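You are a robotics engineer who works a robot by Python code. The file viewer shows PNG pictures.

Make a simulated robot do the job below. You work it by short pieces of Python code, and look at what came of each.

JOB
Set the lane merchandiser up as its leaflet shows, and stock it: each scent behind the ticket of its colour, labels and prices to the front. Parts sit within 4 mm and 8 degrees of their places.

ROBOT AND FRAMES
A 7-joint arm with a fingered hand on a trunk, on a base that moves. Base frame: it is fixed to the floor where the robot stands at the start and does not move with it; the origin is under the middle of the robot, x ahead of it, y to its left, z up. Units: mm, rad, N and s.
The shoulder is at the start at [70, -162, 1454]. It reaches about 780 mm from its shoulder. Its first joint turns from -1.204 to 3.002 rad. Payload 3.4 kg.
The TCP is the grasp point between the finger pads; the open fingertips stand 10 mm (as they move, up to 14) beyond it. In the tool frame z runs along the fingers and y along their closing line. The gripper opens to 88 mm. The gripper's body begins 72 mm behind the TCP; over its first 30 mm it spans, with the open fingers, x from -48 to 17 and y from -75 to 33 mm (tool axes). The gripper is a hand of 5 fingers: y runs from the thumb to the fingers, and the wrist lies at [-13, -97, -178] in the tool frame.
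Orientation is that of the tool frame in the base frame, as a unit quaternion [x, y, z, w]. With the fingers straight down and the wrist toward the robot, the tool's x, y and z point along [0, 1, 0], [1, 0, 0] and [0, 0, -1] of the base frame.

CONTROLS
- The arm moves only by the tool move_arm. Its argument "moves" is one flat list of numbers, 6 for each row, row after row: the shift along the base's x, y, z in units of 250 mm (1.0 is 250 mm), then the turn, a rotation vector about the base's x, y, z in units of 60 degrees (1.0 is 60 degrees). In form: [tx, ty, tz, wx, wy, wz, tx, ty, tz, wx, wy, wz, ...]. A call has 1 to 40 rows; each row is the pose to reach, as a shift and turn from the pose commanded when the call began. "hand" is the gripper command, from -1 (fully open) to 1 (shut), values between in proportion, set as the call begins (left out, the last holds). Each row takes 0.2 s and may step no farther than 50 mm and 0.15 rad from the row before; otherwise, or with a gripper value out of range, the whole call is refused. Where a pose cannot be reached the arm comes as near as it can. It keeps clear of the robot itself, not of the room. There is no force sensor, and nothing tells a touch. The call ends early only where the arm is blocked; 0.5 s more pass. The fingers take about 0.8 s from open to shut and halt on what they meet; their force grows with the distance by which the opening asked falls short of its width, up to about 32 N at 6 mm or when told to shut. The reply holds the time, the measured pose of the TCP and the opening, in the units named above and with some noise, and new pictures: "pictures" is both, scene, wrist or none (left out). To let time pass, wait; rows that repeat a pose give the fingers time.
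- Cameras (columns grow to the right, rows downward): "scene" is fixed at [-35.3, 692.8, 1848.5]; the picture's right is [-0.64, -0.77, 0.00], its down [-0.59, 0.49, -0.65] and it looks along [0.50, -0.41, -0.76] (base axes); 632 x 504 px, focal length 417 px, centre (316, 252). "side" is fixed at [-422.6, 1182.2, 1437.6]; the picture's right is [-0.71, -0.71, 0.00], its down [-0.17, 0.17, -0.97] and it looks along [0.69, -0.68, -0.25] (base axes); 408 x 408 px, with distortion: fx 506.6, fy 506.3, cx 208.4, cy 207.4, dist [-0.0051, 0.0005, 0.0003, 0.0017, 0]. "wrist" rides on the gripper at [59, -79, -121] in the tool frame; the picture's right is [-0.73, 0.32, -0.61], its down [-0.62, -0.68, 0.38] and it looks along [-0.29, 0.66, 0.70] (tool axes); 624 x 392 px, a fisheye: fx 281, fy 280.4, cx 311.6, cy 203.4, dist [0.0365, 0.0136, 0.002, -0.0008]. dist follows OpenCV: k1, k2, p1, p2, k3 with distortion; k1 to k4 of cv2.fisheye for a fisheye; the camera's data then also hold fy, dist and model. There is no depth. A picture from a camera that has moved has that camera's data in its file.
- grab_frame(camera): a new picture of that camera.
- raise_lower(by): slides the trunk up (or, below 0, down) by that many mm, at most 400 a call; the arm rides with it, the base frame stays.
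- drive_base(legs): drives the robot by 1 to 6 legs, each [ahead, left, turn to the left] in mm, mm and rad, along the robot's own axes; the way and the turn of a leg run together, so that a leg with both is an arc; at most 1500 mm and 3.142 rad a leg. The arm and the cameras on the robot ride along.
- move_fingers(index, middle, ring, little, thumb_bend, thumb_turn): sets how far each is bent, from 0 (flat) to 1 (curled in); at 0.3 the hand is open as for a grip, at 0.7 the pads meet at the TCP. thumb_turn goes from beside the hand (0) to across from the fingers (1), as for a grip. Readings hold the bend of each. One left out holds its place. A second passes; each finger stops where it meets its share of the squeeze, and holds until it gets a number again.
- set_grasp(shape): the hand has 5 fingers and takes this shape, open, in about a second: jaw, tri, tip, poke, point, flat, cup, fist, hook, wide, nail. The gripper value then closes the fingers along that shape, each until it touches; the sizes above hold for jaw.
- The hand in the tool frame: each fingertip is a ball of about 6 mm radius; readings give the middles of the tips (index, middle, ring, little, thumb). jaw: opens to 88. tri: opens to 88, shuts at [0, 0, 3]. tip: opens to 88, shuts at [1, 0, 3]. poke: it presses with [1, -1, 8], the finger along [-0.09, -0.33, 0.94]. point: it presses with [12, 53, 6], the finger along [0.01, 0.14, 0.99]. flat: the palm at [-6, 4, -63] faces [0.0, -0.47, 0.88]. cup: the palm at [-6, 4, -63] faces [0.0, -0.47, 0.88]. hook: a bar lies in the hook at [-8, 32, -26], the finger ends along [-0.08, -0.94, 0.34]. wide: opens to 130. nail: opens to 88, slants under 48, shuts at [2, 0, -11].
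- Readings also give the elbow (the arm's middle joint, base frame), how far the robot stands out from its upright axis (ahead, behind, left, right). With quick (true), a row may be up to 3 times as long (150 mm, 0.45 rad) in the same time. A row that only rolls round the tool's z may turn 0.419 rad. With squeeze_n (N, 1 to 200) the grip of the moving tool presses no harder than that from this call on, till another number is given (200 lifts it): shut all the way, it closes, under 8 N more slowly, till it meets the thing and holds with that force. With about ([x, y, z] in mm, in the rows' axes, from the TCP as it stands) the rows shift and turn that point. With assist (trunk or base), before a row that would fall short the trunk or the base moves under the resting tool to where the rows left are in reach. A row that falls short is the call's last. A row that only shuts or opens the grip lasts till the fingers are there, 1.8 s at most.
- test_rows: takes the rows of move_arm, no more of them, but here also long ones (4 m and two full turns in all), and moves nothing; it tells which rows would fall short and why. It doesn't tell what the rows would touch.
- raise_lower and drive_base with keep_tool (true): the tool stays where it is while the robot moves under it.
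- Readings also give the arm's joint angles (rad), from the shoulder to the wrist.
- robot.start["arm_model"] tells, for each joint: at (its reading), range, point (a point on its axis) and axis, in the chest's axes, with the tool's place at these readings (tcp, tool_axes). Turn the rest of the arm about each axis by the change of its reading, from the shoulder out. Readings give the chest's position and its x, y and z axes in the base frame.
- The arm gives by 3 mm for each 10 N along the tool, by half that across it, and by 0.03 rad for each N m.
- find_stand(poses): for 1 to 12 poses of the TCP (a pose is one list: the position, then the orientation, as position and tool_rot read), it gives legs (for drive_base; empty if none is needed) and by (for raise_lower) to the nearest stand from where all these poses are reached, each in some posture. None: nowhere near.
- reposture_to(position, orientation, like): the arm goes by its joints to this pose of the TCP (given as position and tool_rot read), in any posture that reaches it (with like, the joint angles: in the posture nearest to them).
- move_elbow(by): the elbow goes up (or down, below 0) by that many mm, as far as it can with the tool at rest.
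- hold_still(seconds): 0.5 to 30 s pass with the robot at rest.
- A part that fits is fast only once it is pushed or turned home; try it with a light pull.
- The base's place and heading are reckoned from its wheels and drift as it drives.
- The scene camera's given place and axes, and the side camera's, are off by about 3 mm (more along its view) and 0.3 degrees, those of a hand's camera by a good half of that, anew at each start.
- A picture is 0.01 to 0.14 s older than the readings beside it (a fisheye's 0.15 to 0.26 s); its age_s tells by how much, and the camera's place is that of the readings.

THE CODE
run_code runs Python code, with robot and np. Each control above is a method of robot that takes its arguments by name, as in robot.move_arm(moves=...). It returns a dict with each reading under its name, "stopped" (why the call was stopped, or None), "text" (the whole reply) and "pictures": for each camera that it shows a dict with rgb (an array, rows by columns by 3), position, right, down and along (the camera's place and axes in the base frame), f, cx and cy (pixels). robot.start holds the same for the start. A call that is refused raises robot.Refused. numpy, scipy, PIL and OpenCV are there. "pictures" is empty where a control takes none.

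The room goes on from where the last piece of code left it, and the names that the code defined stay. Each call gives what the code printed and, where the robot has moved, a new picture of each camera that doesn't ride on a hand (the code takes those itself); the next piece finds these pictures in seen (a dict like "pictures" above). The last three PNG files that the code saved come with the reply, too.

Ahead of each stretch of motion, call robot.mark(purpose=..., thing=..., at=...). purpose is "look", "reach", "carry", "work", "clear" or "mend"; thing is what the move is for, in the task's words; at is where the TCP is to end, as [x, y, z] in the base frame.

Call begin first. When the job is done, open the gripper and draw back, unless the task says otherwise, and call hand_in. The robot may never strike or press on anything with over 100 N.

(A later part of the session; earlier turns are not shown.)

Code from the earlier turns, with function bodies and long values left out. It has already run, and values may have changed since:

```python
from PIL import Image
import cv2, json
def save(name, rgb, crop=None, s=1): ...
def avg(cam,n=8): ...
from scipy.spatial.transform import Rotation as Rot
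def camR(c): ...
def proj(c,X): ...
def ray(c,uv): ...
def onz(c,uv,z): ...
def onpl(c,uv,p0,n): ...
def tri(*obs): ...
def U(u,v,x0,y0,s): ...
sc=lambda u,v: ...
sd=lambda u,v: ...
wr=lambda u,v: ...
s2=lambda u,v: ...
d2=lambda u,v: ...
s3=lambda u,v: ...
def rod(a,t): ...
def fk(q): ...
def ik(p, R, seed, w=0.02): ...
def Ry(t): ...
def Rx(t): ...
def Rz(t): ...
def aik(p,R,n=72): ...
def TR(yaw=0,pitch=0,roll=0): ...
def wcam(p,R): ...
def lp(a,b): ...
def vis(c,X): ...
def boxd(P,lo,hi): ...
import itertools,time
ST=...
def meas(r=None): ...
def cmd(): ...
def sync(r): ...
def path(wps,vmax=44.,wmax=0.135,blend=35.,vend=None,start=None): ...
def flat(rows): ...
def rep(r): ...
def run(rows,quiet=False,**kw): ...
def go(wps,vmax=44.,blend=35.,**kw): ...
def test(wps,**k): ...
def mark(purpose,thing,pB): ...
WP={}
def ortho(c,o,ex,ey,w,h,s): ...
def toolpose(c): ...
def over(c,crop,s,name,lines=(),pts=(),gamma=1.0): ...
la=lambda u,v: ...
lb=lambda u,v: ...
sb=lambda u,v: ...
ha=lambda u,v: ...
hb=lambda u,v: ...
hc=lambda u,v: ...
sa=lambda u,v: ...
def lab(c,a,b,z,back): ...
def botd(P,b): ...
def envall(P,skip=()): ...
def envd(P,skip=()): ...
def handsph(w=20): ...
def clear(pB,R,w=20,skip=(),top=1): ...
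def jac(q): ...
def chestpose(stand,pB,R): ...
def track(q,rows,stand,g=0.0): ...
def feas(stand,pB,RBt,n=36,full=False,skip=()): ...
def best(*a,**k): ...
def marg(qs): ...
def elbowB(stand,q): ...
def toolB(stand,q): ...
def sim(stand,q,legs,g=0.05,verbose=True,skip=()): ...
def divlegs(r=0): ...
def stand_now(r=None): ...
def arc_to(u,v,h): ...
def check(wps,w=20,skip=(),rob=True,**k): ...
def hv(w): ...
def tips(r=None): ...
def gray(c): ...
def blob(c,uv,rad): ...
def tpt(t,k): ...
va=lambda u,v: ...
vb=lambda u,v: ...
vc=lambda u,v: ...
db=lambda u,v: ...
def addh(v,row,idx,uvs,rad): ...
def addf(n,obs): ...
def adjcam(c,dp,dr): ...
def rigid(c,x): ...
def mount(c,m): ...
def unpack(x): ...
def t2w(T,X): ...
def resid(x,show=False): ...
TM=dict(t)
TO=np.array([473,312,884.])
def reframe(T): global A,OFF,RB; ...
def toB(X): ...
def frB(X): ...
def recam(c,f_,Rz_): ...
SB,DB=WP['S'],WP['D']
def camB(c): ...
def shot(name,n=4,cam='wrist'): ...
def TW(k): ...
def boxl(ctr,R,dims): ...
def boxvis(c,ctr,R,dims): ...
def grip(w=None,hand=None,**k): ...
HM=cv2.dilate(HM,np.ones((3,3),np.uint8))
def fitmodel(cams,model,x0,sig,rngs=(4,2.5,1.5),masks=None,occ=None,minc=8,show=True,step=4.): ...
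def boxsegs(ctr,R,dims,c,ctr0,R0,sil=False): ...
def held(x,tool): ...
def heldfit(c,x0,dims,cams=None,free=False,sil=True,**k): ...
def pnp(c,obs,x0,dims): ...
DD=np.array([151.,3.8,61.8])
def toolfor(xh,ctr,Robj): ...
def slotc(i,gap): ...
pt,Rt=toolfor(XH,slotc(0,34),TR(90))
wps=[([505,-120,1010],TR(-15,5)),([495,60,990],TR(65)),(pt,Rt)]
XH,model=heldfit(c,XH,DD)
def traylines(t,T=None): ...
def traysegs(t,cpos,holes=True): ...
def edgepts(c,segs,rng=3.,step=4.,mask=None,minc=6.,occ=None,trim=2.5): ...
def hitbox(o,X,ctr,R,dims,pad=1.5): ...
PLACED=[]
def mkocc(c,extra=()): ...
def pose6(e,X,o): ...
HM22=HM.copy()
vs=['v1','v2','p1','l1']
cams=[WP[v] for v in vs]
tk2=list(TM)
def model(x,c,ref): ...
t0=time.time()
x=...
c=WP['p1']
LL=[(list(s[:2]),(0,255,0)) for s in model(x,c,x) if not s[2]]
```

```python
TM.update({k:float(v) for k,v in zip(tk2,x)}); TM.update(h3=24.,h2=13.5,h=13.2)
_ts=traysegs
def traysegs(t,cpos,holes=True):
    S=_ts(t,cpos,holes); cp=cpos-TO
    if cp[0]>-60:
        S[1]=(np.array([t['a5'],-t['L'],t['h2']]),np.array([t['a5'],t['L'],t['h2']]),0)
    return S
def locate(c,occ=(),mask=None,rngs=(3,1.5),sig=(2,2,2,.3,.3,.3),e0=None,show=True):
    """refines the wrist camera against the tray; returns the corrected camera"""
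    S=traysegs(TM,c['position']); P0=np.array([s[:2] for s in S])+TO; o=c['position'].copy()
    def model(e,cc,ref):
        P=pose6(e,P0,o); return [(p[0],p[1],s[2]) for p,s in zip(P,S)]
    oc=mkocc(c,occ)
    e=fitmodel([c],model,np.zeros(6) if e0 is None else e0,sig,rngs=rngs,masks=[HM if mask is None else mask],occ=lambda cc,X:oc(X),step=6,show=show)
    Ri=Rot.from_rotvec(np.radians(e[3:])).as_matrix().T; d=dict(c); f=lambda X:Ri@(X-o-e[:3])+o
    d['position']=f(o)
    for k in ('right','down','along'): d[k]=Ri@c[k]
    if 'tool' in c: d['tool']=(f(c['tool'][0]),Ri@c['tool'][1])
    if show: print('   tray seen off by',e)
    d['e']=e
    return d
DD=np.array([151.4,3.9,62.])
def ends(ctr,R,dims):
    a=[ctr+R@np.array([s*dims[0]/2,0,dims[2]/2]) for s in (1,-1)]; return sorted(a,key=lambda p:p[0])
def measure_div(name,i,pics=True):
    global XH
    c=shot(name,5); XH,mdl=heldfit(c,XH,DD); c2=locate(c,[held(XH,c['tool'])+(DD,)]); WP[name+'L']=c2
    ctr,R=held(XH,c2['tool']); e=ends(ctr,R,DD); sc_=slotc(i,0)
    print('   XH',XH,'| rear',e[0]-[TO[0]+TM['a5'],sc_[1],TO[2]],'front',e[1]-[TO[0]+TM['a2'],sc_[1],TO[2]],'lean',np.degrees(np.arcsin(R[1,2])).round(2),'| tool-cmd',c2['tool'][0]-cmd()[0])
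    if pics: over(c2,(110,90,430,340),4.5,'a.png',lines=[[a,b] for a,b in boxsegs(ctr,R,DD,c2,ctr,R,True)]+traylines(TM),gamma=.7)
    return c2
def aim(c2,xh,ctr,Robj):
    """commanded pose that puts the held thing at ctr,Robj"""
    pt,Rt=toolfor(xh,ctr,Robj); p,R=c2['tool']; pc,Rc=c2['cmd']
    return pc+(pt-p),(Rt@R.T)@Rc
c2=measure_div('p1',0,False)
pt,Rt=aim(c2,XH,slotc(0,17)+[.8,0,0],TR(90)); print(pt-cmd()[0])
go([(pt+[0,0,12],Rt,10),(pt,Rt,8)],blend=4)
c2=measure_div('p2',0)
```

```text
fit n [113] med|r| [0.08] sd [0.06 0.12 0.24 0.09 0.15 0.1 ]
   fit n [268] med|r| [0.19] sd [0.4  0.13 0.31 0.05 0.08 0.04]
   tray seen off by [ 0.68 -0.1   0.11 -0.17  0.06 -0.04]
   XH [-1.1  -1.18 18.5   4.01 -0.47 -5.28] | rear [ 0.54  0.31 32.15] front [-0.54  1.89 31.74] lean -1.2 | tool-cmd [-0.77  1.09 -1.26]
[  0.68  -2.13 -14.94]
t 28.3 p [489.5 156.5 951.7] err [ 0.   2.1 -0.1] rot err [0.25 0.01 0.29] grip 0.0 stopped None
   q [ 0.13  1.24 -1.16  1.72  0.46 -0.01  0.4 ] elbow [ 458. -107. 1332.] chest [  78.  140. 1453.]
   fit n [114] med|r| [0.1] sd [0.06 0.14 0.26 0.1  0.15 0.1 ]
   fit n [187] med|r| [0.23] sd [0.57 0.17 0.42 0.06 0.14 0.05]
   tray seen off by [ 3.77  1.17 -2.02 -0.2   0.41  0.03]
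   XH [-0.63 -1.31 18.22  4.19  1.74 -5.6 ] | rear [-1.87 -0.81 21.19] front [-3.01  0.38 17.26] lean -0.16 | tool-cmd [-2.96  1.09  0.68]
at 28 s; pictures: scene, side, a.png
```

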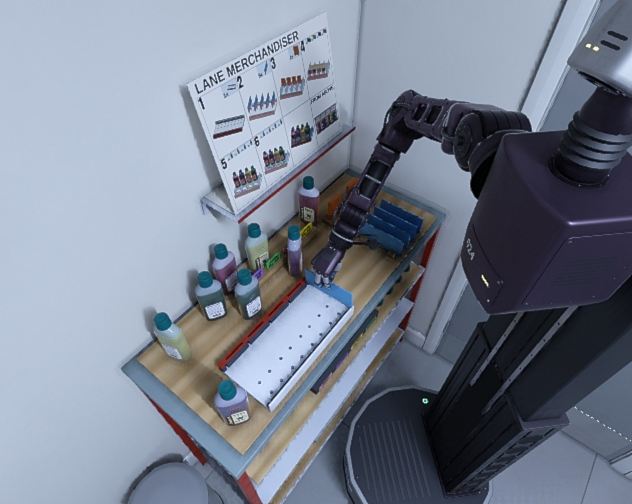

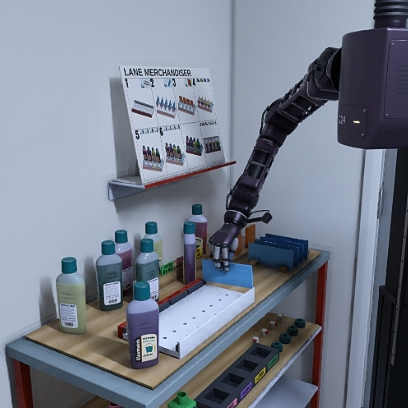

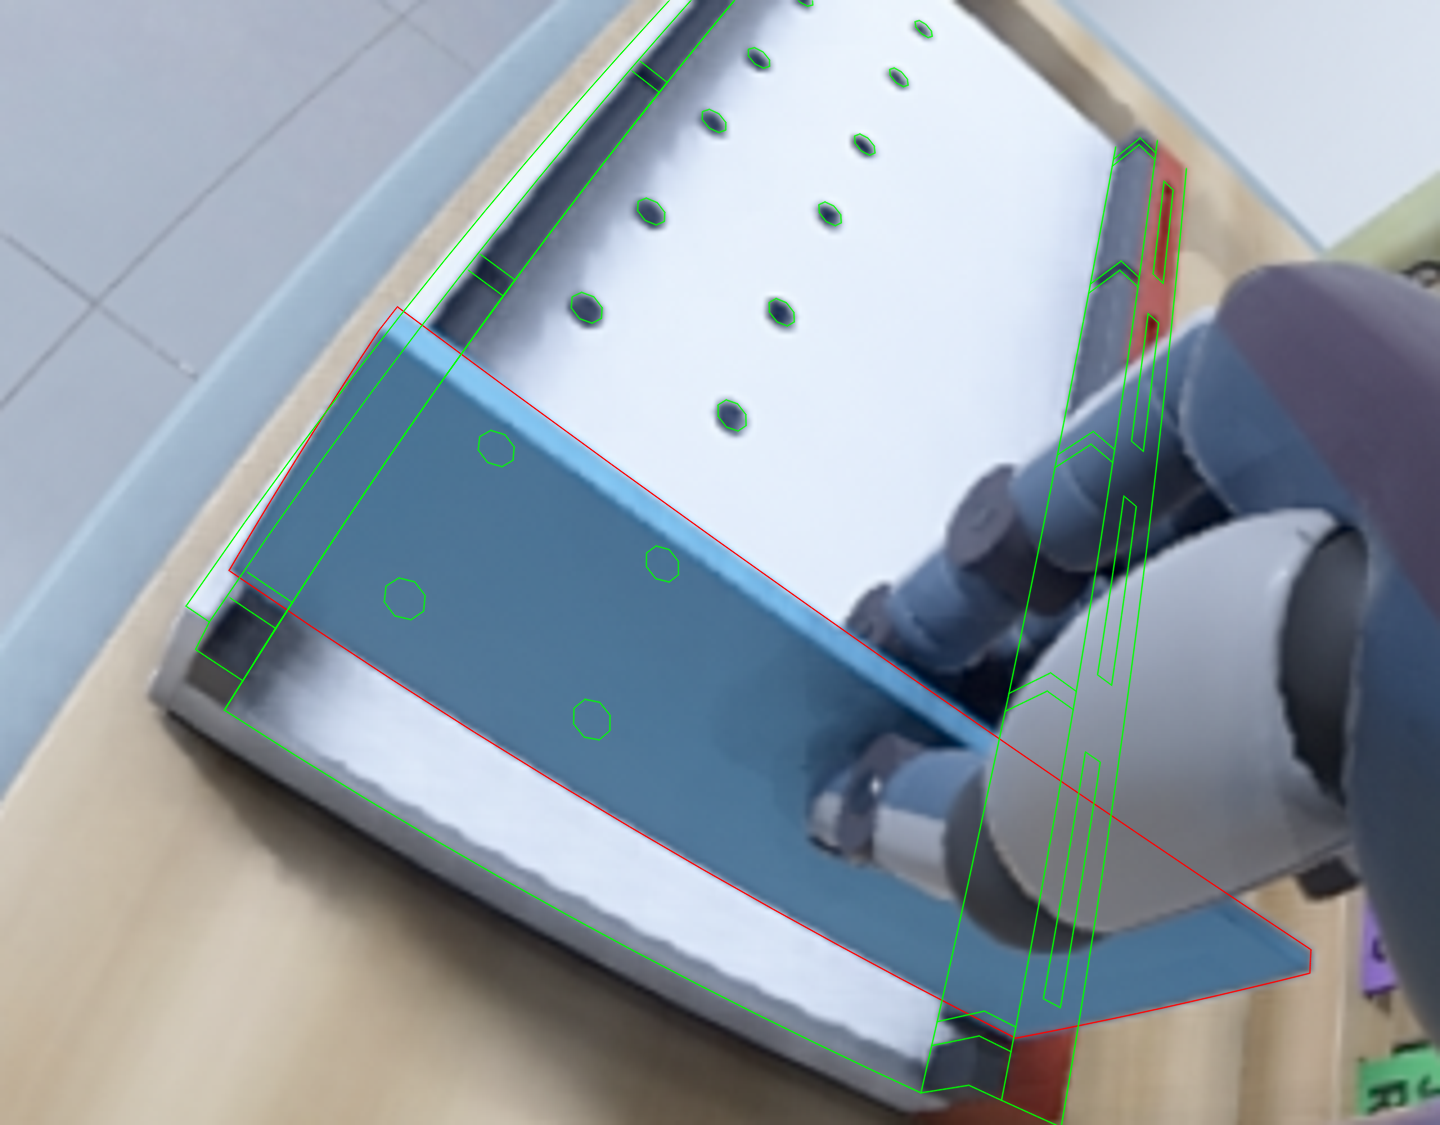

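```python
s_=shot('p2s',8,'scene'); d_=shot('p2d',8,'side')
def trayshift(ca,cb):
    out=[]
    for i in range(2,8):
        uv=proj(SB,TW(('hole',0,i))); a=blob(ca,uv,1.6)[0]; b=blob(cb,uv,1.6)[0]; out.append(onz(SB,b,884)-onz(SB,a,884))
    return np.array(out)[:,:2].T
print(trayshift(WP['p1s'],s_)); print(trayshift(SB,s_))
c=WP['p2']; print('given tool - cmd',c['tool'][0]-cmd()[0],np.degrees(Rot.from_matrix(c['tool'][1]@cmd()[1].T).as_rotvec()))
for k in ('p1','p2'):
    c=WP[k]; print(k,[ (onz(c,blob(c,proj(WP['p2L'] if k=='p2' else c,TW(('hole',0,i))),3.2)[0],884)-TW(('hole',0,i)))[:2].round(1).tolist() for i in range(2,7)])
a=np.hstack([over(WP[k],(315,255,365,315),12,'b.png',gamma=.8) for k in ('p1s','p2s')]); Image.fromarray(a).save('b.png')
a=np.hstack([over(WP[k],(195,225,265,310),10,'c.png',gamma=.8) for k in ('p1d','p2d')]); Image.fromarray(a).save('c.png')
over(WP['p2'],(135,170,205,260),12,'a.png',gamma=.6);
```

```text
[[-0.01  0.03  0.   -0.04  0.03 -0.  ]
 [ 0.03 -0.02 -0.01 -0.04  0.    0.02]]
[[-0.02  0.02  0.1  -0.02 -0.04  0.03]
 [ 0.02 -0.02 -0.07 -0.   -0.13  0.01]]
given tool - cmd [-0.03  1.91 -2.06] [-0.05  0.    0.19]
p1 [[0.3, -1.3], [0.3, -1.5], [0.5, -1.8], [0.4, -2.1], [0.5, -2.9]]
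p2 [[1.4, -3.2], [1.3, -3.9], [1.5, -5.3], [1.3, -6.2], [1.2, -7.2]]
at 28 s; pictures: b.png, c.png, a.png
```

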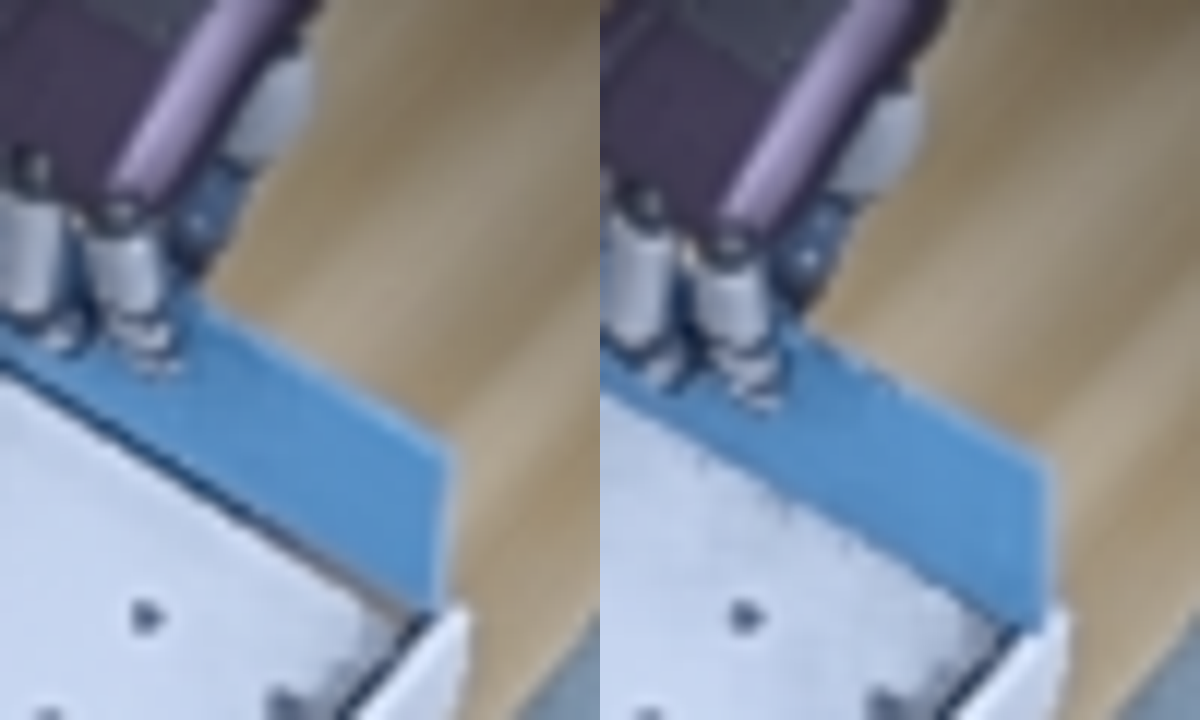

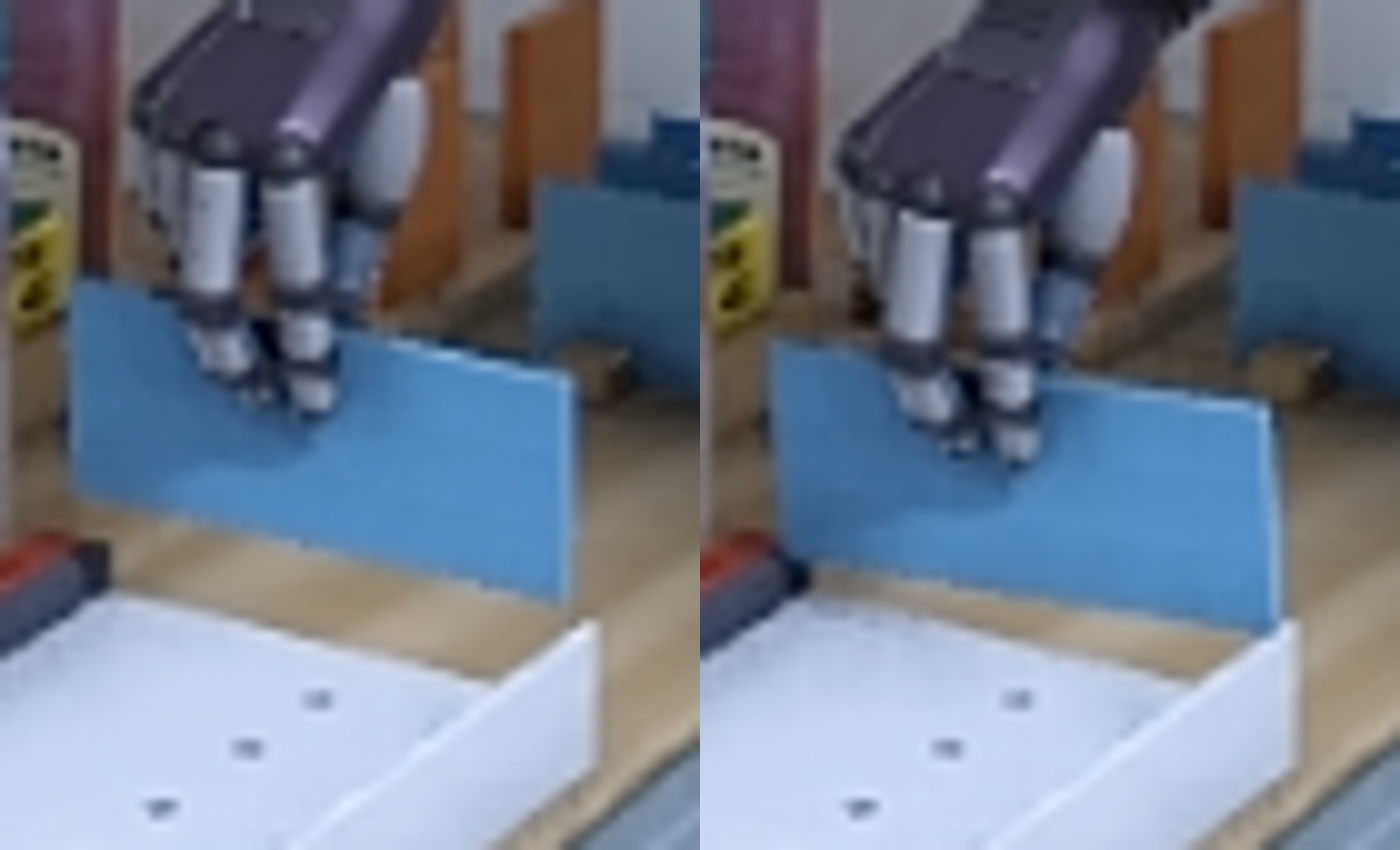

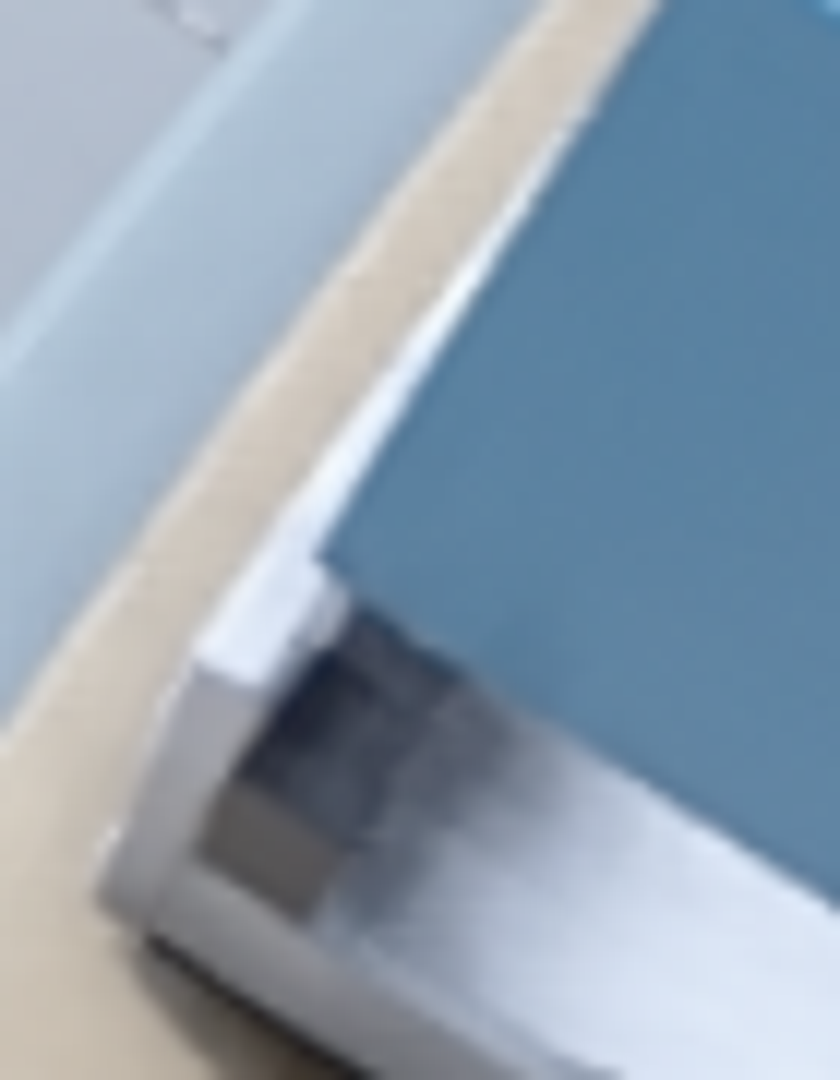

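```python
c2=WP['p2L']; pa=lambda u,v:U(u,v,135,170,12)
for n,uv in [('wall inner',(262,692)),('wall outer',(193,660)),('comb top inner',(345,845)),('comb top wall',(237,780)),('floor wall',(192,852)),('floor inner',(305,920)),('bottom outer',(95,893))]:
    print(n,onpl(c2,pa(*uv),TO+[0,-TM['L'],0],(0,1,0))-TO)
c1=WP['p1L']; pb=lambda u,v:U(u,v,130,140,10)
for n,uv in [('wall inner',(213,955)),('wall outer',(160,925)),('comb top wall',(200,1022)),('floor wall',(168,1075)),('floor inner',(265,1130)),('bottom outer',(100,1100))]:
    print(n,onpl(c1,pb(*uv),TO+[0,-TM['L'],0],(0,1,0))-TO)
print(c1['position']-TO,c2['position']-TO)
S=traysegs(TM,c2['position']); oc=mkocc(c2,[held(XH,c2['tool'])+(DD,)])
E=edgepts(c2,[(s[0]+TO,s[1]+TO,s[2]) for s in S],1.5,step=6,mask=HM,occ=oc,minc=8)
im=over(c2,(110,0,430,340),4,'a.png',gamma=.7)
for i,t_,uv,n,g in E:
    X=S[i][0]+(S[i][1]-S[i][0])*t_+TO; u0=proj(c2,X); r_=(uv-u0)@n
    a=(u0-[110,0]+.5)*4-.5; b=a+n*r_*40
    cv2.line(im,tuple(a.round().astype(int).tolist()),tuple(b.round().astype(int).tolist()),(255,0,0),1); cv2.circle(im,tuple(a.round().astype(int).tolist()),2,(0,160,0),-1)
Image.fromarray(im).save('a.png')
```

```text
wall inner [ -60.39 -168.48   24.91]
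wall outer [ -64.19 -168.48   23.42]
comb top inner [ -52.91 -168.48   14.46]
comb top wall [ -59.47 -168.48   13.75]
floor wall [ -59.88 -168.48    1.54]
floor inner [ -52.62 -168.48    2.3 ]
bottom outer [ -63.91 -168.48  -12.71]
wall inner [ -60.47 -168.48   25.  ]
wall outer [ -64.39 -168.48   24.15]
comb top wall [ -59.5  -168.48   13.21]
floor wall [ -60.1  -168.48    0.21]
floor inner [ -52.2  -168.48    1.8 ]
bottom outer [ -64.15 -168.48  -13.59]
[ -48.63 -235.32  199.88] [ -52.67 -239.18  184.27]
at 28 s; pictures: a.png
```

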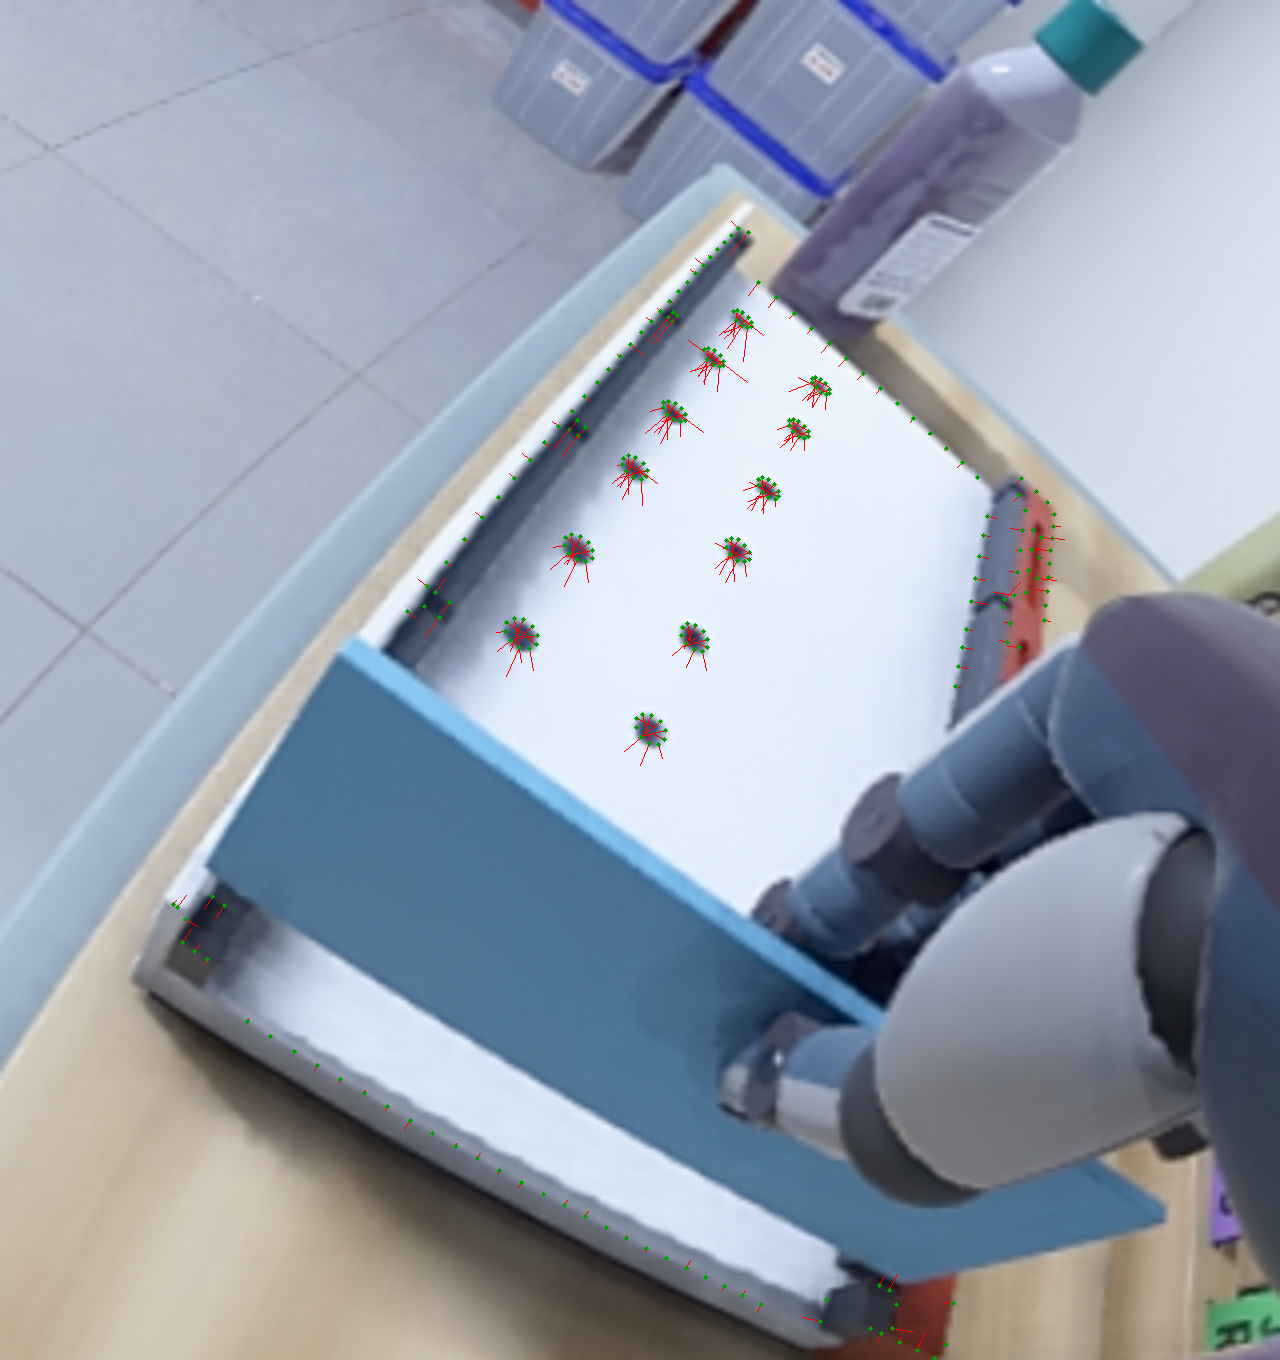

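```python
def flow(a,b,box):
    x0,y0,x1,y1=box; A_=gray(a)[y0:y1,x0:x1].astype(np.float32); B_=gray(b)[y0:y1,x0:x1].astype(np.float32)
    w=np.eye(2,3,dtype=np.float32); _,w=cv2.findTransformECC(A_,B_,w,cv2.MOTION_TRANSLATION,(3,100,1e-6),None,1); return w[:,2]
ca=shot('p2b',5); 
for bx in [(230,130,300,190),(140,215,175,250),(250,20,330,70)]: print(flow(WP['p2'],ca,bx))
print(ca['position']-WP['p2']['position'],ca['age_s'])
fs=[robot.grab_frame(camera='wrist') for _ in range(2)]; print([ (f.get('time_s'),f['pictures']['wrist']['age_s']) for f in fs])
c3=locate(ca,[held(XH,ca['tool'])+(DD,)],rngs=(4,3,2,1.5,1.5))
c3=locate(WP['p2'],[held(XH,ca['tool'])+(DD,)],rngs=(4,3,2,1.5,1.5))
```

```text
[0. 0.]
[-0. -0.]
[ 0. -0.]
[0. 0. 0.] 0.204
[(None, 0.204), (None, 0.204)]
   fit n [260] med|r| [0.18] sd [0.35 0.11 0.31 0.05 0.07 0.04]
   tray seen off by [ 2.44  1.5  -3.18 -0.2  -0.   -0.01]
   fit n [262] med|r| [0.18] sd [0.35 0.11 0.32 0.05 0.07 0.04]
   tray seen off by [ 2.45  1.49 -3.2  -0.2  -0.01 -0.  ]
at 28 s; pictures: none, as the robot has not moved
```

```python
r=robot.hold_still(seconds=0.5); ST['last']=r; rep(r); tips()
ca=shot('p2c',5)
for bx in [(230,130,300,190),(140,215,175,250),(250,20,330,70)]: print(flow(WP['p2'],ca,bx))
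print(ca['position']-WP['p2']['position'],ca['tool'][0]-cmd()[0])
def locate2(c,occ=(),**k): return locate(c,occ,rngs=(4,3,2,1.5,1.5),sig=(2,2,2,.15,.15,.15),**k)
def measure_div(name,i,pics=True,c=None):
    global XH
    c=c or shot(name,5); XH,mdl=heldfit(c,XH,DD,show=False); c2=locate2(c,[held(XH,c['tool'])+(DD,)]); WP[name+'L']=c2
    ctr,R=held(XH,c2['tool']); e=ends(ctr,R,DD); sc_=slotc(i,0)
    print('   XH',XH,'| rear',e[0]-[TO[0]+TM['a5'],sc_[1],TO[2]],'front',e[1]-[TO[0]+TM['a2'],sc_[1],TO[2]],'lean',np.degrees(np.arcsin(R[1,2])).round(2),'| tool-cmd',c2['tool'][0]-c['cmd'][0],np.degrees(Rot.from_matrix(c2['tool'][1]@c['cmd'][1].T).as_rotvec()))
    if pics: over(c2,(110,90,430,340),4.5,'a.png',lines=[[a,b] for a,b in boxsegs(ctr,R,DD,c2,ctr,R,True)]+traylines(TM),gamma=.7)
    return c2
XH=np.array([-1.1,-1.18,18.5,4.01,-.47,-5.28]); measure_div('p1',0,False,WP['p1'])
XH=np.array([-.63,-1.31,18.22,4.19,1.74,-5.6]); measure_div('p2',0,False,WP['p2'])
c2=measure_div('p2c',0,False,ca)
```

```text
t 28.8 p [489.3 156.3 951.8] err [-0.2  1.9 -0. ] rot err [ 0.   -0.07  0.17] grip 0.0 stopped None
   q [ 0.13  1.24 -1.16  1.72  0.46 -0.02  0.4 ] elbow [ 458. -107. 1332.] chest [  78.  140. 1453.]
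   tips [[6.5, 1.4, 2.3], [-7.9, 5.0, 3.0], [-20.0, -3.3, -55.5], [-31.5, -4.2, -58.5], [-2.1, -5.6, 1.8]] bend [0.7, 0.7, 1.0, 1.0, 0.69, 1.0] w 0.0
[ 1.71 -1.49]
[-0.03 -0.34]
[ 0.67 -0.56]
[-0.14 -0.18  0.1 ] [-0.1   1.61 -2.  ]
   fit n [267] med|r| [0.18] sd [0.38 0.13 0.31 0.05 0.07 0.04]
   tray seen off by [ 0.63 -0.11  0.07 -0.16  0.05 -0.04]
   XH [-1.1  -1.18 18.51  4.01 -0.48 -5.28] | rear [ 0.55  0.31 32.18] front [-0.53  1.89 31.75] lean -1.21 | tool-cmd [-0.75  1.09 -1.24] [0.21 0.33 0.09]
   fit n [262] med|r| [0.18] sd [0.32 0.11 0.31 0.05 0.07 0.04]
   tray seen off by [ 2.45  1.49 -3.22 -0.2  -0.01 -0.  ]
   XH [-0.63 -1.31 18.22  4.19  1.75 -5.61] | rear [-1.76 -1.14 22.51] front [-2.93  0.14 17.46] lean -0.16 | tool-cmd [-2.5   0.81  1.43] [0.15 0.01 0.19]
   fit n [263] med|r| [0.18] sd [0.3  0.11 0.31 0.05 0.07 0.04]
   tray seen off by [ 2.7   1.47 -0.83 -0.16 -0.04 -0.02]
   XH [-0.22 -1.52 18.26  5.13  3.64 -8.66] | rear [-3.31 -6.25 22.56] front [-5.01  3.14 12.57] lean -1.19 | tool-cmd [-2.91  0.5  -0.99] [0.08 0.03 0.18]
at 29 s; pictures: scene, side
```

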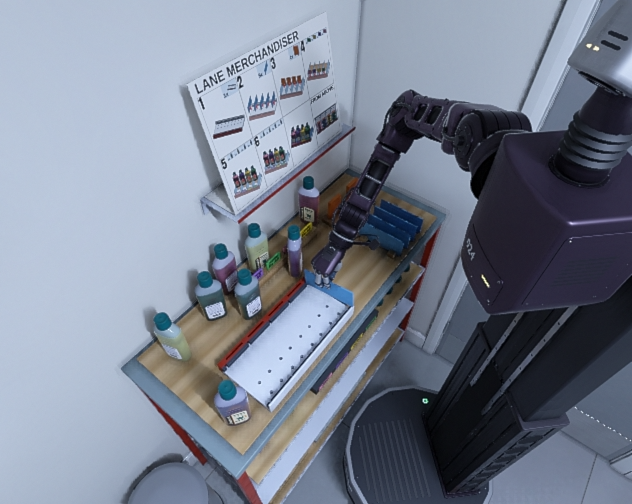

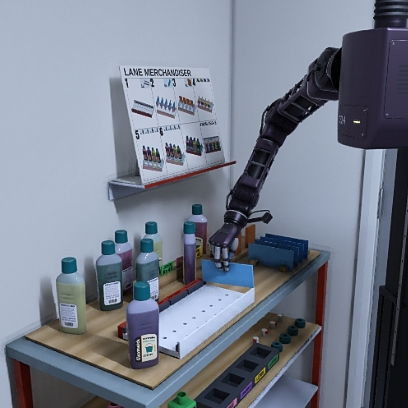

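```python
c2=WP['p2cL']; ctr,R=held(XH,c2['tool'])
over(c2,(110,90,430,340),4.5,'b.png',lines=[[a,b] for a,b in boxsegs(ctr,R,DD,c2,ctr,R,True)]+traylines(TM),gamma=.7)
DD=np.array([150.4,3.9,61.5]); c2=measure_div('p2c',0,False,WP['p2c'])
def go(wps,vmax=44.,blend=35.,settle=0,**kw):
    rows=path(wps,vmax=vmax,blend=blend); return run(rows+[rows[-1]]*settle,**kw)
mark('mend','divider',cmd()[0]+[3,0,10])
pt,Rt=aim(c2,XH,slotc(0,28),TR(90)); print(pt-cmd()[0])
p,R=cmd()
go([(p+[0,0,9],R,8),(pt,Rt,8)],blend=3,settle=2); tips()
c2=measure_div('p3',0)
```

```text
fit n [263] med|r| [0.18] sd [0.3  0.11 0.31 0.05 0.07 0.04]
   tray seen off by [ 2.7   1.47 -0.83 -0.16 -0.04 -0.02]
   XH [ 0.16 -2.03 17.32  5.16  3.64 -8.66] | rear [-3.22 -6.77 23.69] front [-5.92  2.56 13.76] lean -1.22 | tool-cmd [-2.91  0.5  -0.99] [0.08 0.03 0.18]
[1.48 1.13 9.35]
t 30.7 p [489.6 155.8 961. ] err [-1.3  0.3 -0.2] rot err [-0.    0.16  0.22] grip 0.0 stopped None
   q [-0.21  1.19 -0.74  1.79  0.35 -0.11  0.4 ] elbow [ 428. -133. 1319.] chest [  78.  139. 1453.]
   tips [[6.5, 1.4, 2.3], [-6.5, 4.2, 2.8], [-20.0, -3.3, -55.5], [-31.5, -4.2, -58.5], [-1.5, -7.2, 1.3]] bend [0.7, 0.71, 1.0, 1.0, 0.69, 1.0] w 0.0
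   fit n [262] med|r| [0.15] sd [0.24 0.12 0.3  0.04 0.06 0.03]
   tray seen off by [ 1.24  1.03  0.47 -0.06 -0.    0.06]
   XH [ 0.82 -4.27 14.79  4.12  2.41 -6.7 ] | rear [ 0.11 -0.09 28.82] front [-2.07 -5.15 31.17] lean 0.92 | tool-cmd [-3.15 -0.28 -1.28] [0.   0.32 0.25]
at 31 s; pictures: scene, side, b.png, a.png
```

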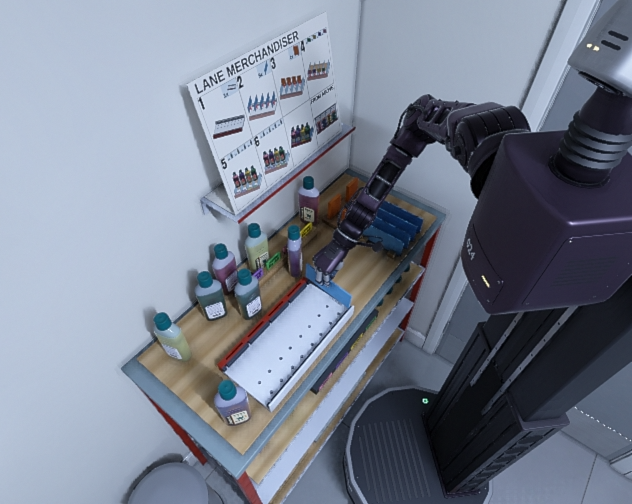

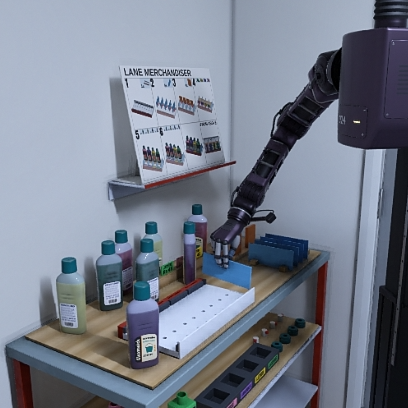

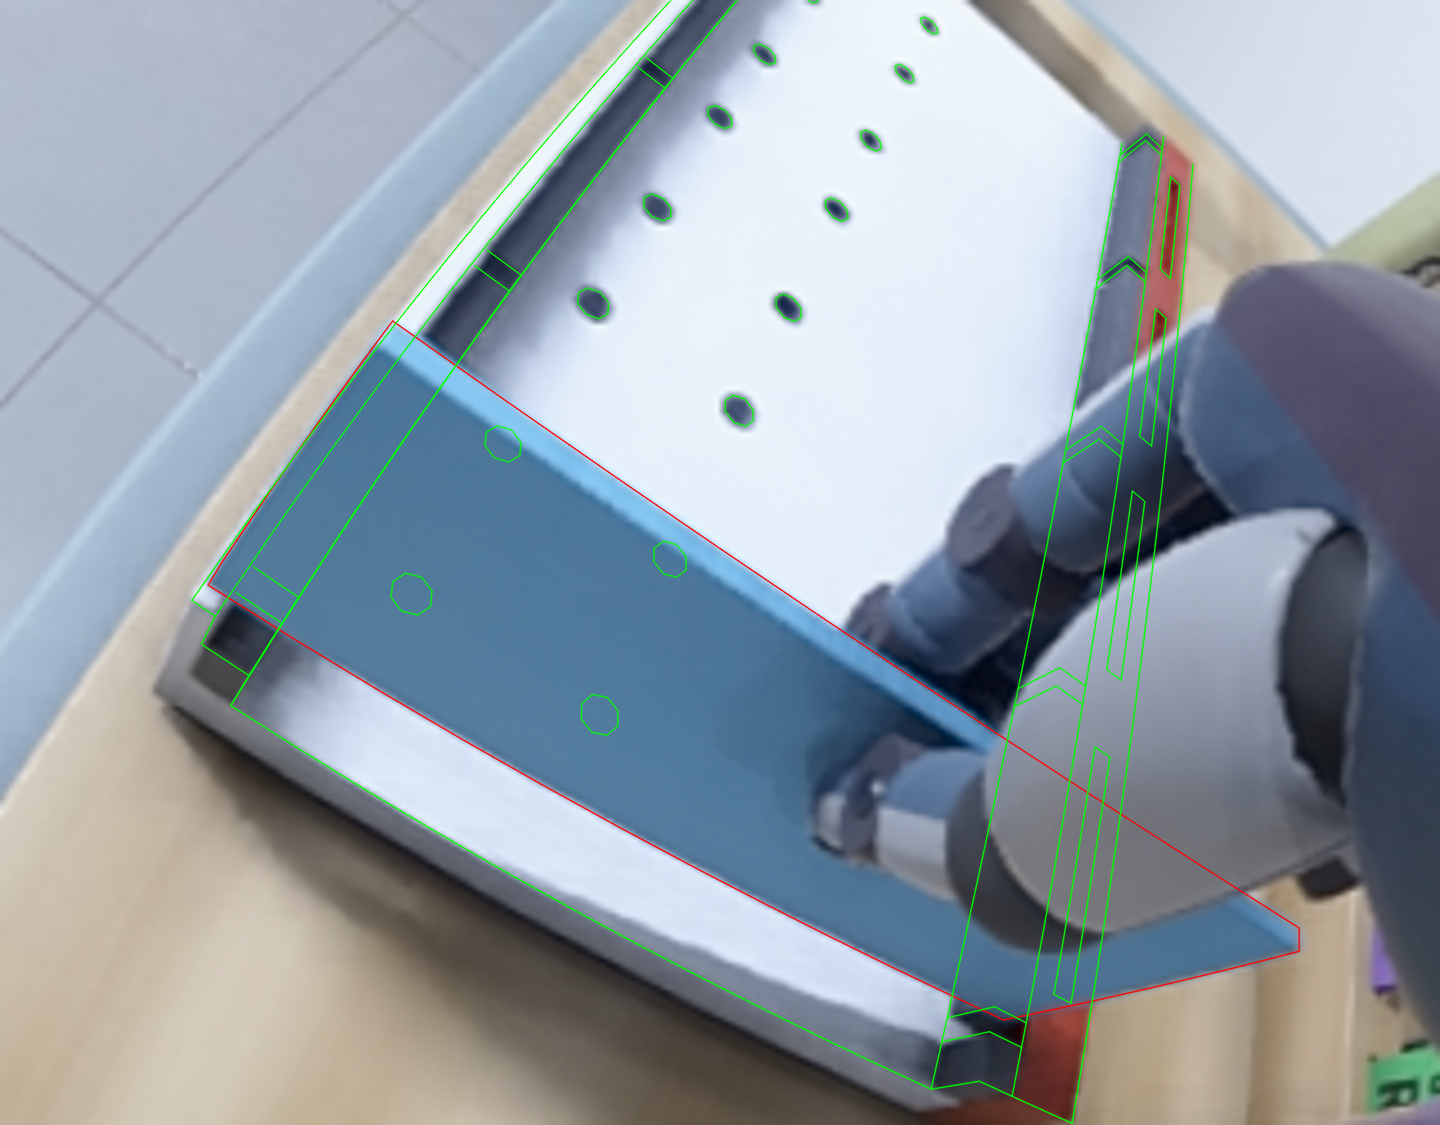

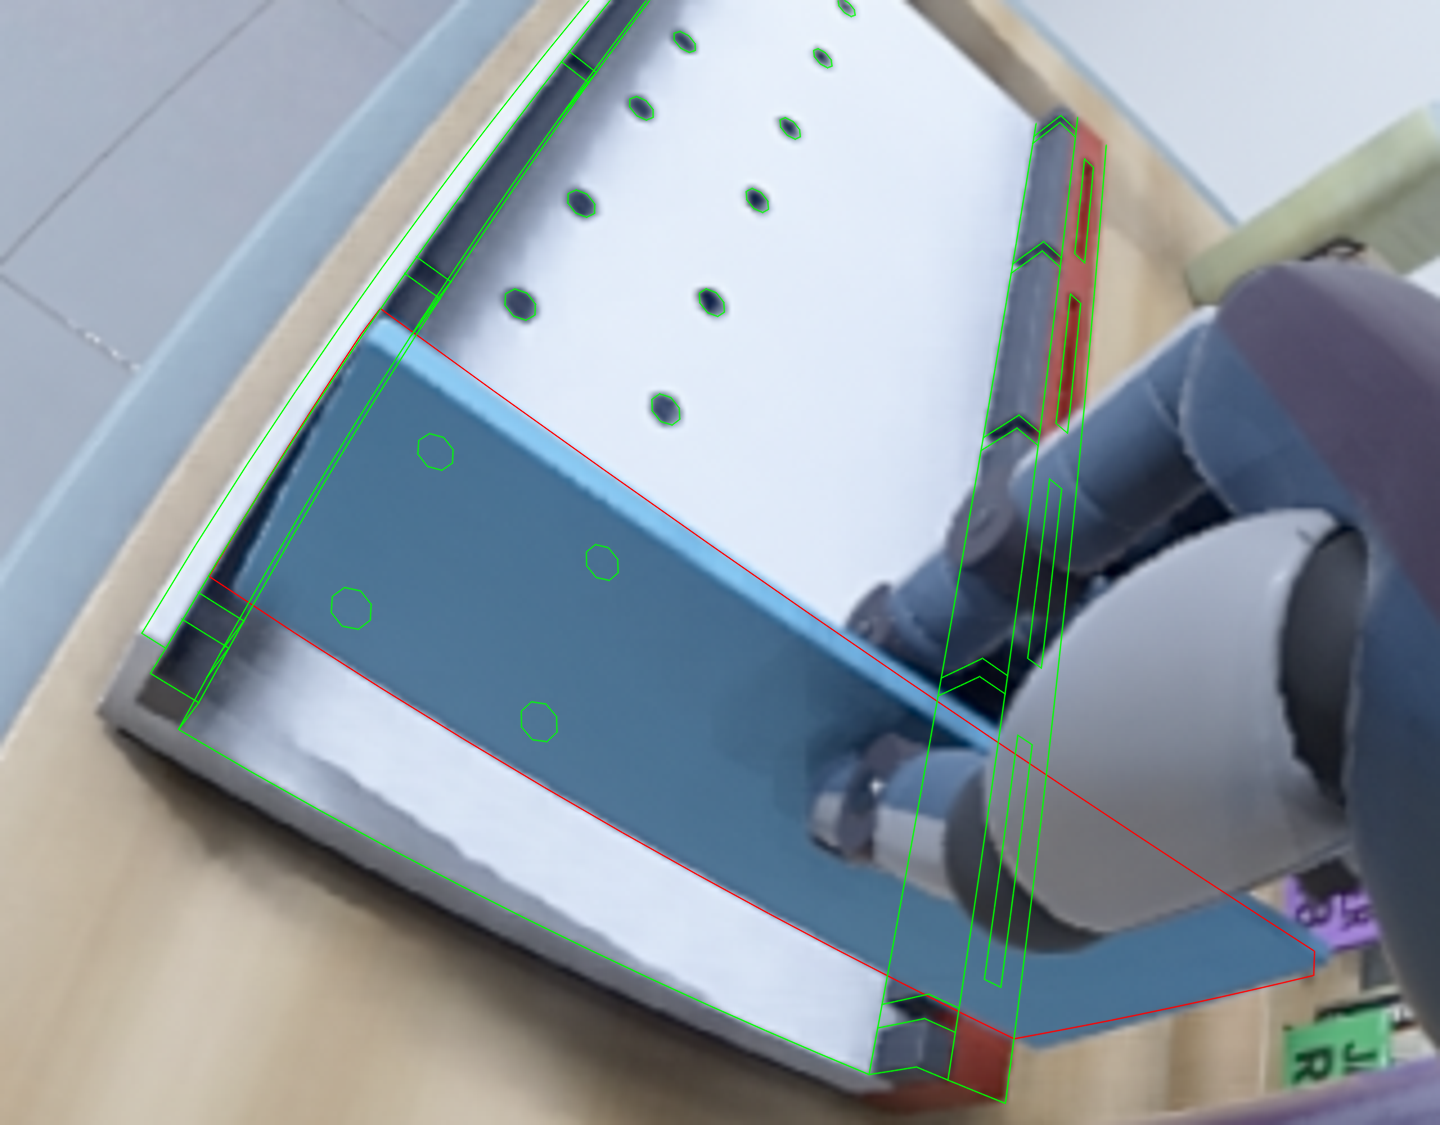

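```python
def softmask(c,kind):
    I=c['rgb']; R_,G_,B_=I[...,0],I[...,1],I[...,2]; s=I.sum(2)+30
    sg=lambda x:1/(1+np.exp(-np.clip(x,-30,30)))
    if kind=='blue': m=sg(((G_-R_)/s-.075)/.012)*sg(((B_-G_)/s-.03)/.012)
    if kind=='orange': m=sg(((R_-B_)/s-.27)/.025)*sg(((G_-B_)/s-.06)/.015)
    d={k:v for k,v in c.items() if k!='g'}; d['rgb']=np.repeat(m[...,None]*150,3,2); return d
def heldfit2(c,x0,dims,kind,free=False,mask=None,sig=(3,3,3,5,5,5),show=True,rng0=(10,6,3),minc=8):
    mk=HM if mask is None else mask
    def model(x,cc,ref):
        a,R=held(x,c['tool']); a0,R0=held(ref,c['tool']); return boxsegs(a,R,x[6:9] if len(x)>6 else dims,cc,a0,R0,True)
    x=fitmodel([softmask(c,kind)],model,x0[:6],sig,rngs=rng0,masks=[mk],minc=40,show=False)
    x=fitmodel([c],model,list(x)+(list(dims) if free else []),list(sig)+([.01,.5,3] if free else []),rngs=(1.75,1.25),masks=[mk],show=show,minc=minc,step=3)
    return x
def measure_div(name,i,pics=True,c=None):
    global XH
    c=c or shot(name,5); XH=heldfit2(c,XH,DD,'blue'); c2=locate2(c,[held(XH,c['tool'])+(DD,)]); WP[name+'L']=c2
    ctr,R=held(XH,c2['tool']); e=ends(ctr,R,DD); sc_=slotc(i,0)
    print('   XH',XH,'| rear',e[0]-[TO[0]+TM['a5'],sc_[1],TO[2]],'front',e[1]-[TO[0]+TM['a2'],sc_[1],TO[2]],'lean',np.degrees(np.arcsin(R[1,2])).round(2),'| tool-cmd',c2['tool'][0]-c['cmd'][0],np.degrees(Rot.from_matrix(c2['tool'][1]@c['cmd'][1].T).as_rotvec()))
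    if pics: over(c2,(130,110,430,340),4,'a.png',lines=[[a,b] for a,b in boxsegs(ctr,R,DD,c2,ctr,R,True)]+traylines(TM),gamma=.7)
    return c2
X00=np.array([-.6,-2,17.5,4.2,0,-5.5])
for k in ('p1','p2','p2c','p3'):
    XH=X00.copy(); c2=measure_div(k,0,k=='p3',WP[k])
print(heldfit2(WP['p3'],XH,DD,'blue',free=True),heldfit2(WP['c1'],X00,DD,'blue',free=True))
```

```text
fit n [150] med|r| [0.09] sd [0.05 0.1  0.2  0.08 0.12 0.08]
   fit n [267] med|r| [0.18] sd [0.38 0.13 0.31 0.05 0.07 0.04]
   tray seen off by [ 0.63 -0.11  0.07 -0.16  0.05 -0.04]
   XH [-0.7  -1.67 17.61  4.04 -0.49 -5.27] | rear [ 0.63 -0.19 33.28] front [-1.45  1.35 32.89] lean -1.24 | tool-cmd [-0.75  1.09 -1.24] [0.21 0.33 0.09]
   fit n [150] med|r| [0.1] sd [0.05 0.12 0.22 0.09 0.13 0.09]
   fit n [261] med|r| [0.18] sd [0.33 0.11 0.31 0.05 0.07 0.04]
   tray seen off by [ 2.45  1.49 -3.22 -0.2  -0.01 -0.  ]
   XH [-0.23 -1.8  17.35  4.25  1.73 -5.58] | rear [-1.68 -1.64 23.56] front [-3.85 -0.42 18.58] lean -0.21 | tool-cmd [-2.5   0.81  1.43] [0.15 0.01 0.19]
   fit n [143] med|r| [0.07] sd [0.04 0.1  0.19 0.08 0.13 0.08]
   fit n [263] med|r| [0.18] sd [0.3  0.11 0.31 0.05 0.07 0.04]
   tray seen off by [ 2.7   1.47 -0.83 -0.16 -0.04 -0.02]
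   XH [ 0.16 -2.03 17.31  5.17  3.63 -8.67] | rear [-3.21 -6.79 23.69] front [-5.91  2.56 13.78] lean -1.23 | tool-cmd [-2.91  0.5  -0.99] [0.08 0.03 0.18]
   fit n [147] med|r| [0.08] sd [0.06 0.1  0.19 0.08 0.13 0.09]
   fit n [266] med|r| [0.15] sd [0.21 0.12 0.3  0.04 0.06 0.03]
   tray seen off by [ 1.21  1.04  0.5  -0.06  0.    0.06]
   XH [-0.25 -2.27 17.21  5.81 -1.55 -4.95] | rear [ 4.    3.33 21.76] front [ 1.08 -6.73 34.04] lean -1.14 | tool-cmd [-3.12 -0.28 -1.3 ] [0.01 0.32 0.26]
   fit n [146] med|r| [0.08] sd [0.07 0.16 0.3  0.22 0.15 0.1  0.01 0.31 0.43]
   fit n [154] med|r| [0.06] sd [0.05 0.16 0.29 0.22 0.12 0.08 0.01 0.3  0.46]
[ -0.37  -2.79  16.43   5.96  -1.36  -5.04 150.4    2.85  62.34] [ -0.07  -2.27  16.96   2.83  -0.23  -4.78 150.4    3.45  61.51]
at 31 s; pictures: a.png
```

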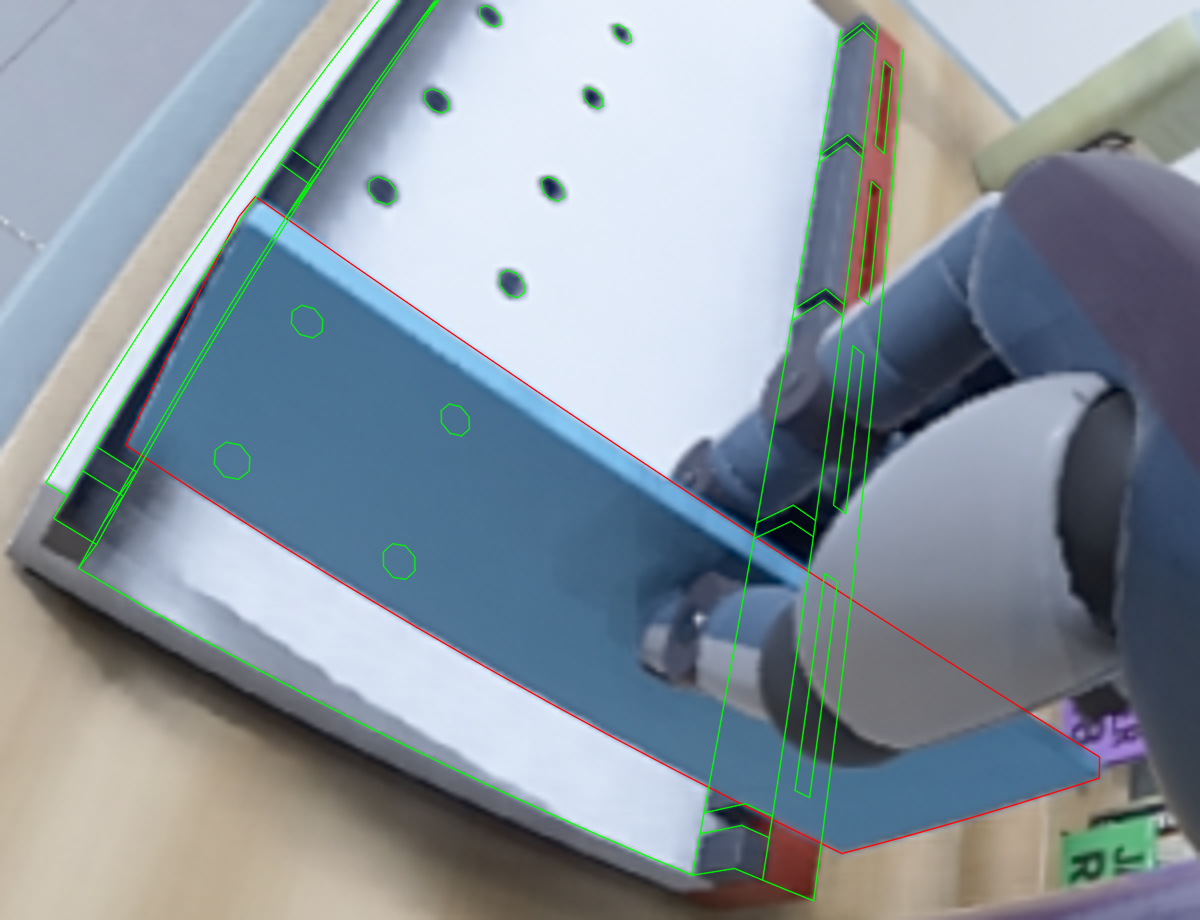

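```python
mark('carry','divider',[489,155.5,932])
pt,Rt=aim(c2,XH,slotc(0,18)+[.7,0,0],TR(90)); print(pt-cmd()[0])
go([(pt+[1,0,7],Rt,8),(pt,Rt,5)],blend=2,settle=2); tips()
c2=measure_div('p4',0)
```

```text
[ 2.    0.77 -9.75]
t 32.4 p [493.3 157.7 951.3] err [ 0.3  1.4 -0.1] rot err [0.32 0.12 0.13] grip 0.0 stopped None
   q [ 0.19  1.24 -1.23  1.67  0.45  0.07  0.44] elbow [ 462. -103. 1330.] chest [  78.  139. 1453.]
   tips [[6.5, 1.4, 2.3], [-5.6, 5.0, 3.1], [-20.0, -3.3, -55.5], [-31.5, -4.2, -58.5], [-2.4, -7.2, 2.0]] bend [0.7, 0.7, 1.0, 1.0, 0.69, 1.0] w 0.0
   fit n [147] med|r| [0.08] sd [0.05 0.11 0.21 0.08 0.13 0.08]
   fit n [265] med|r| [0.19] sd [0.33 0.11 0.29 0.04 0.07 0.04]
   tray seen off by [ 1.7   0.63 -0.09 -0.1  -0.06  0.08]
   XH [ 0.31 -2.41 17.46  7.2   0.94 -9.66] | rear [ 2.27 -6.63 20.99] front [-0.42  5.57 15.06] lean -1.04 | tool-cmd [-1.17 -0.28 -1.05] [0.29 0.25 0.08]
at 32 s; pictures: scene, side, a.png
```

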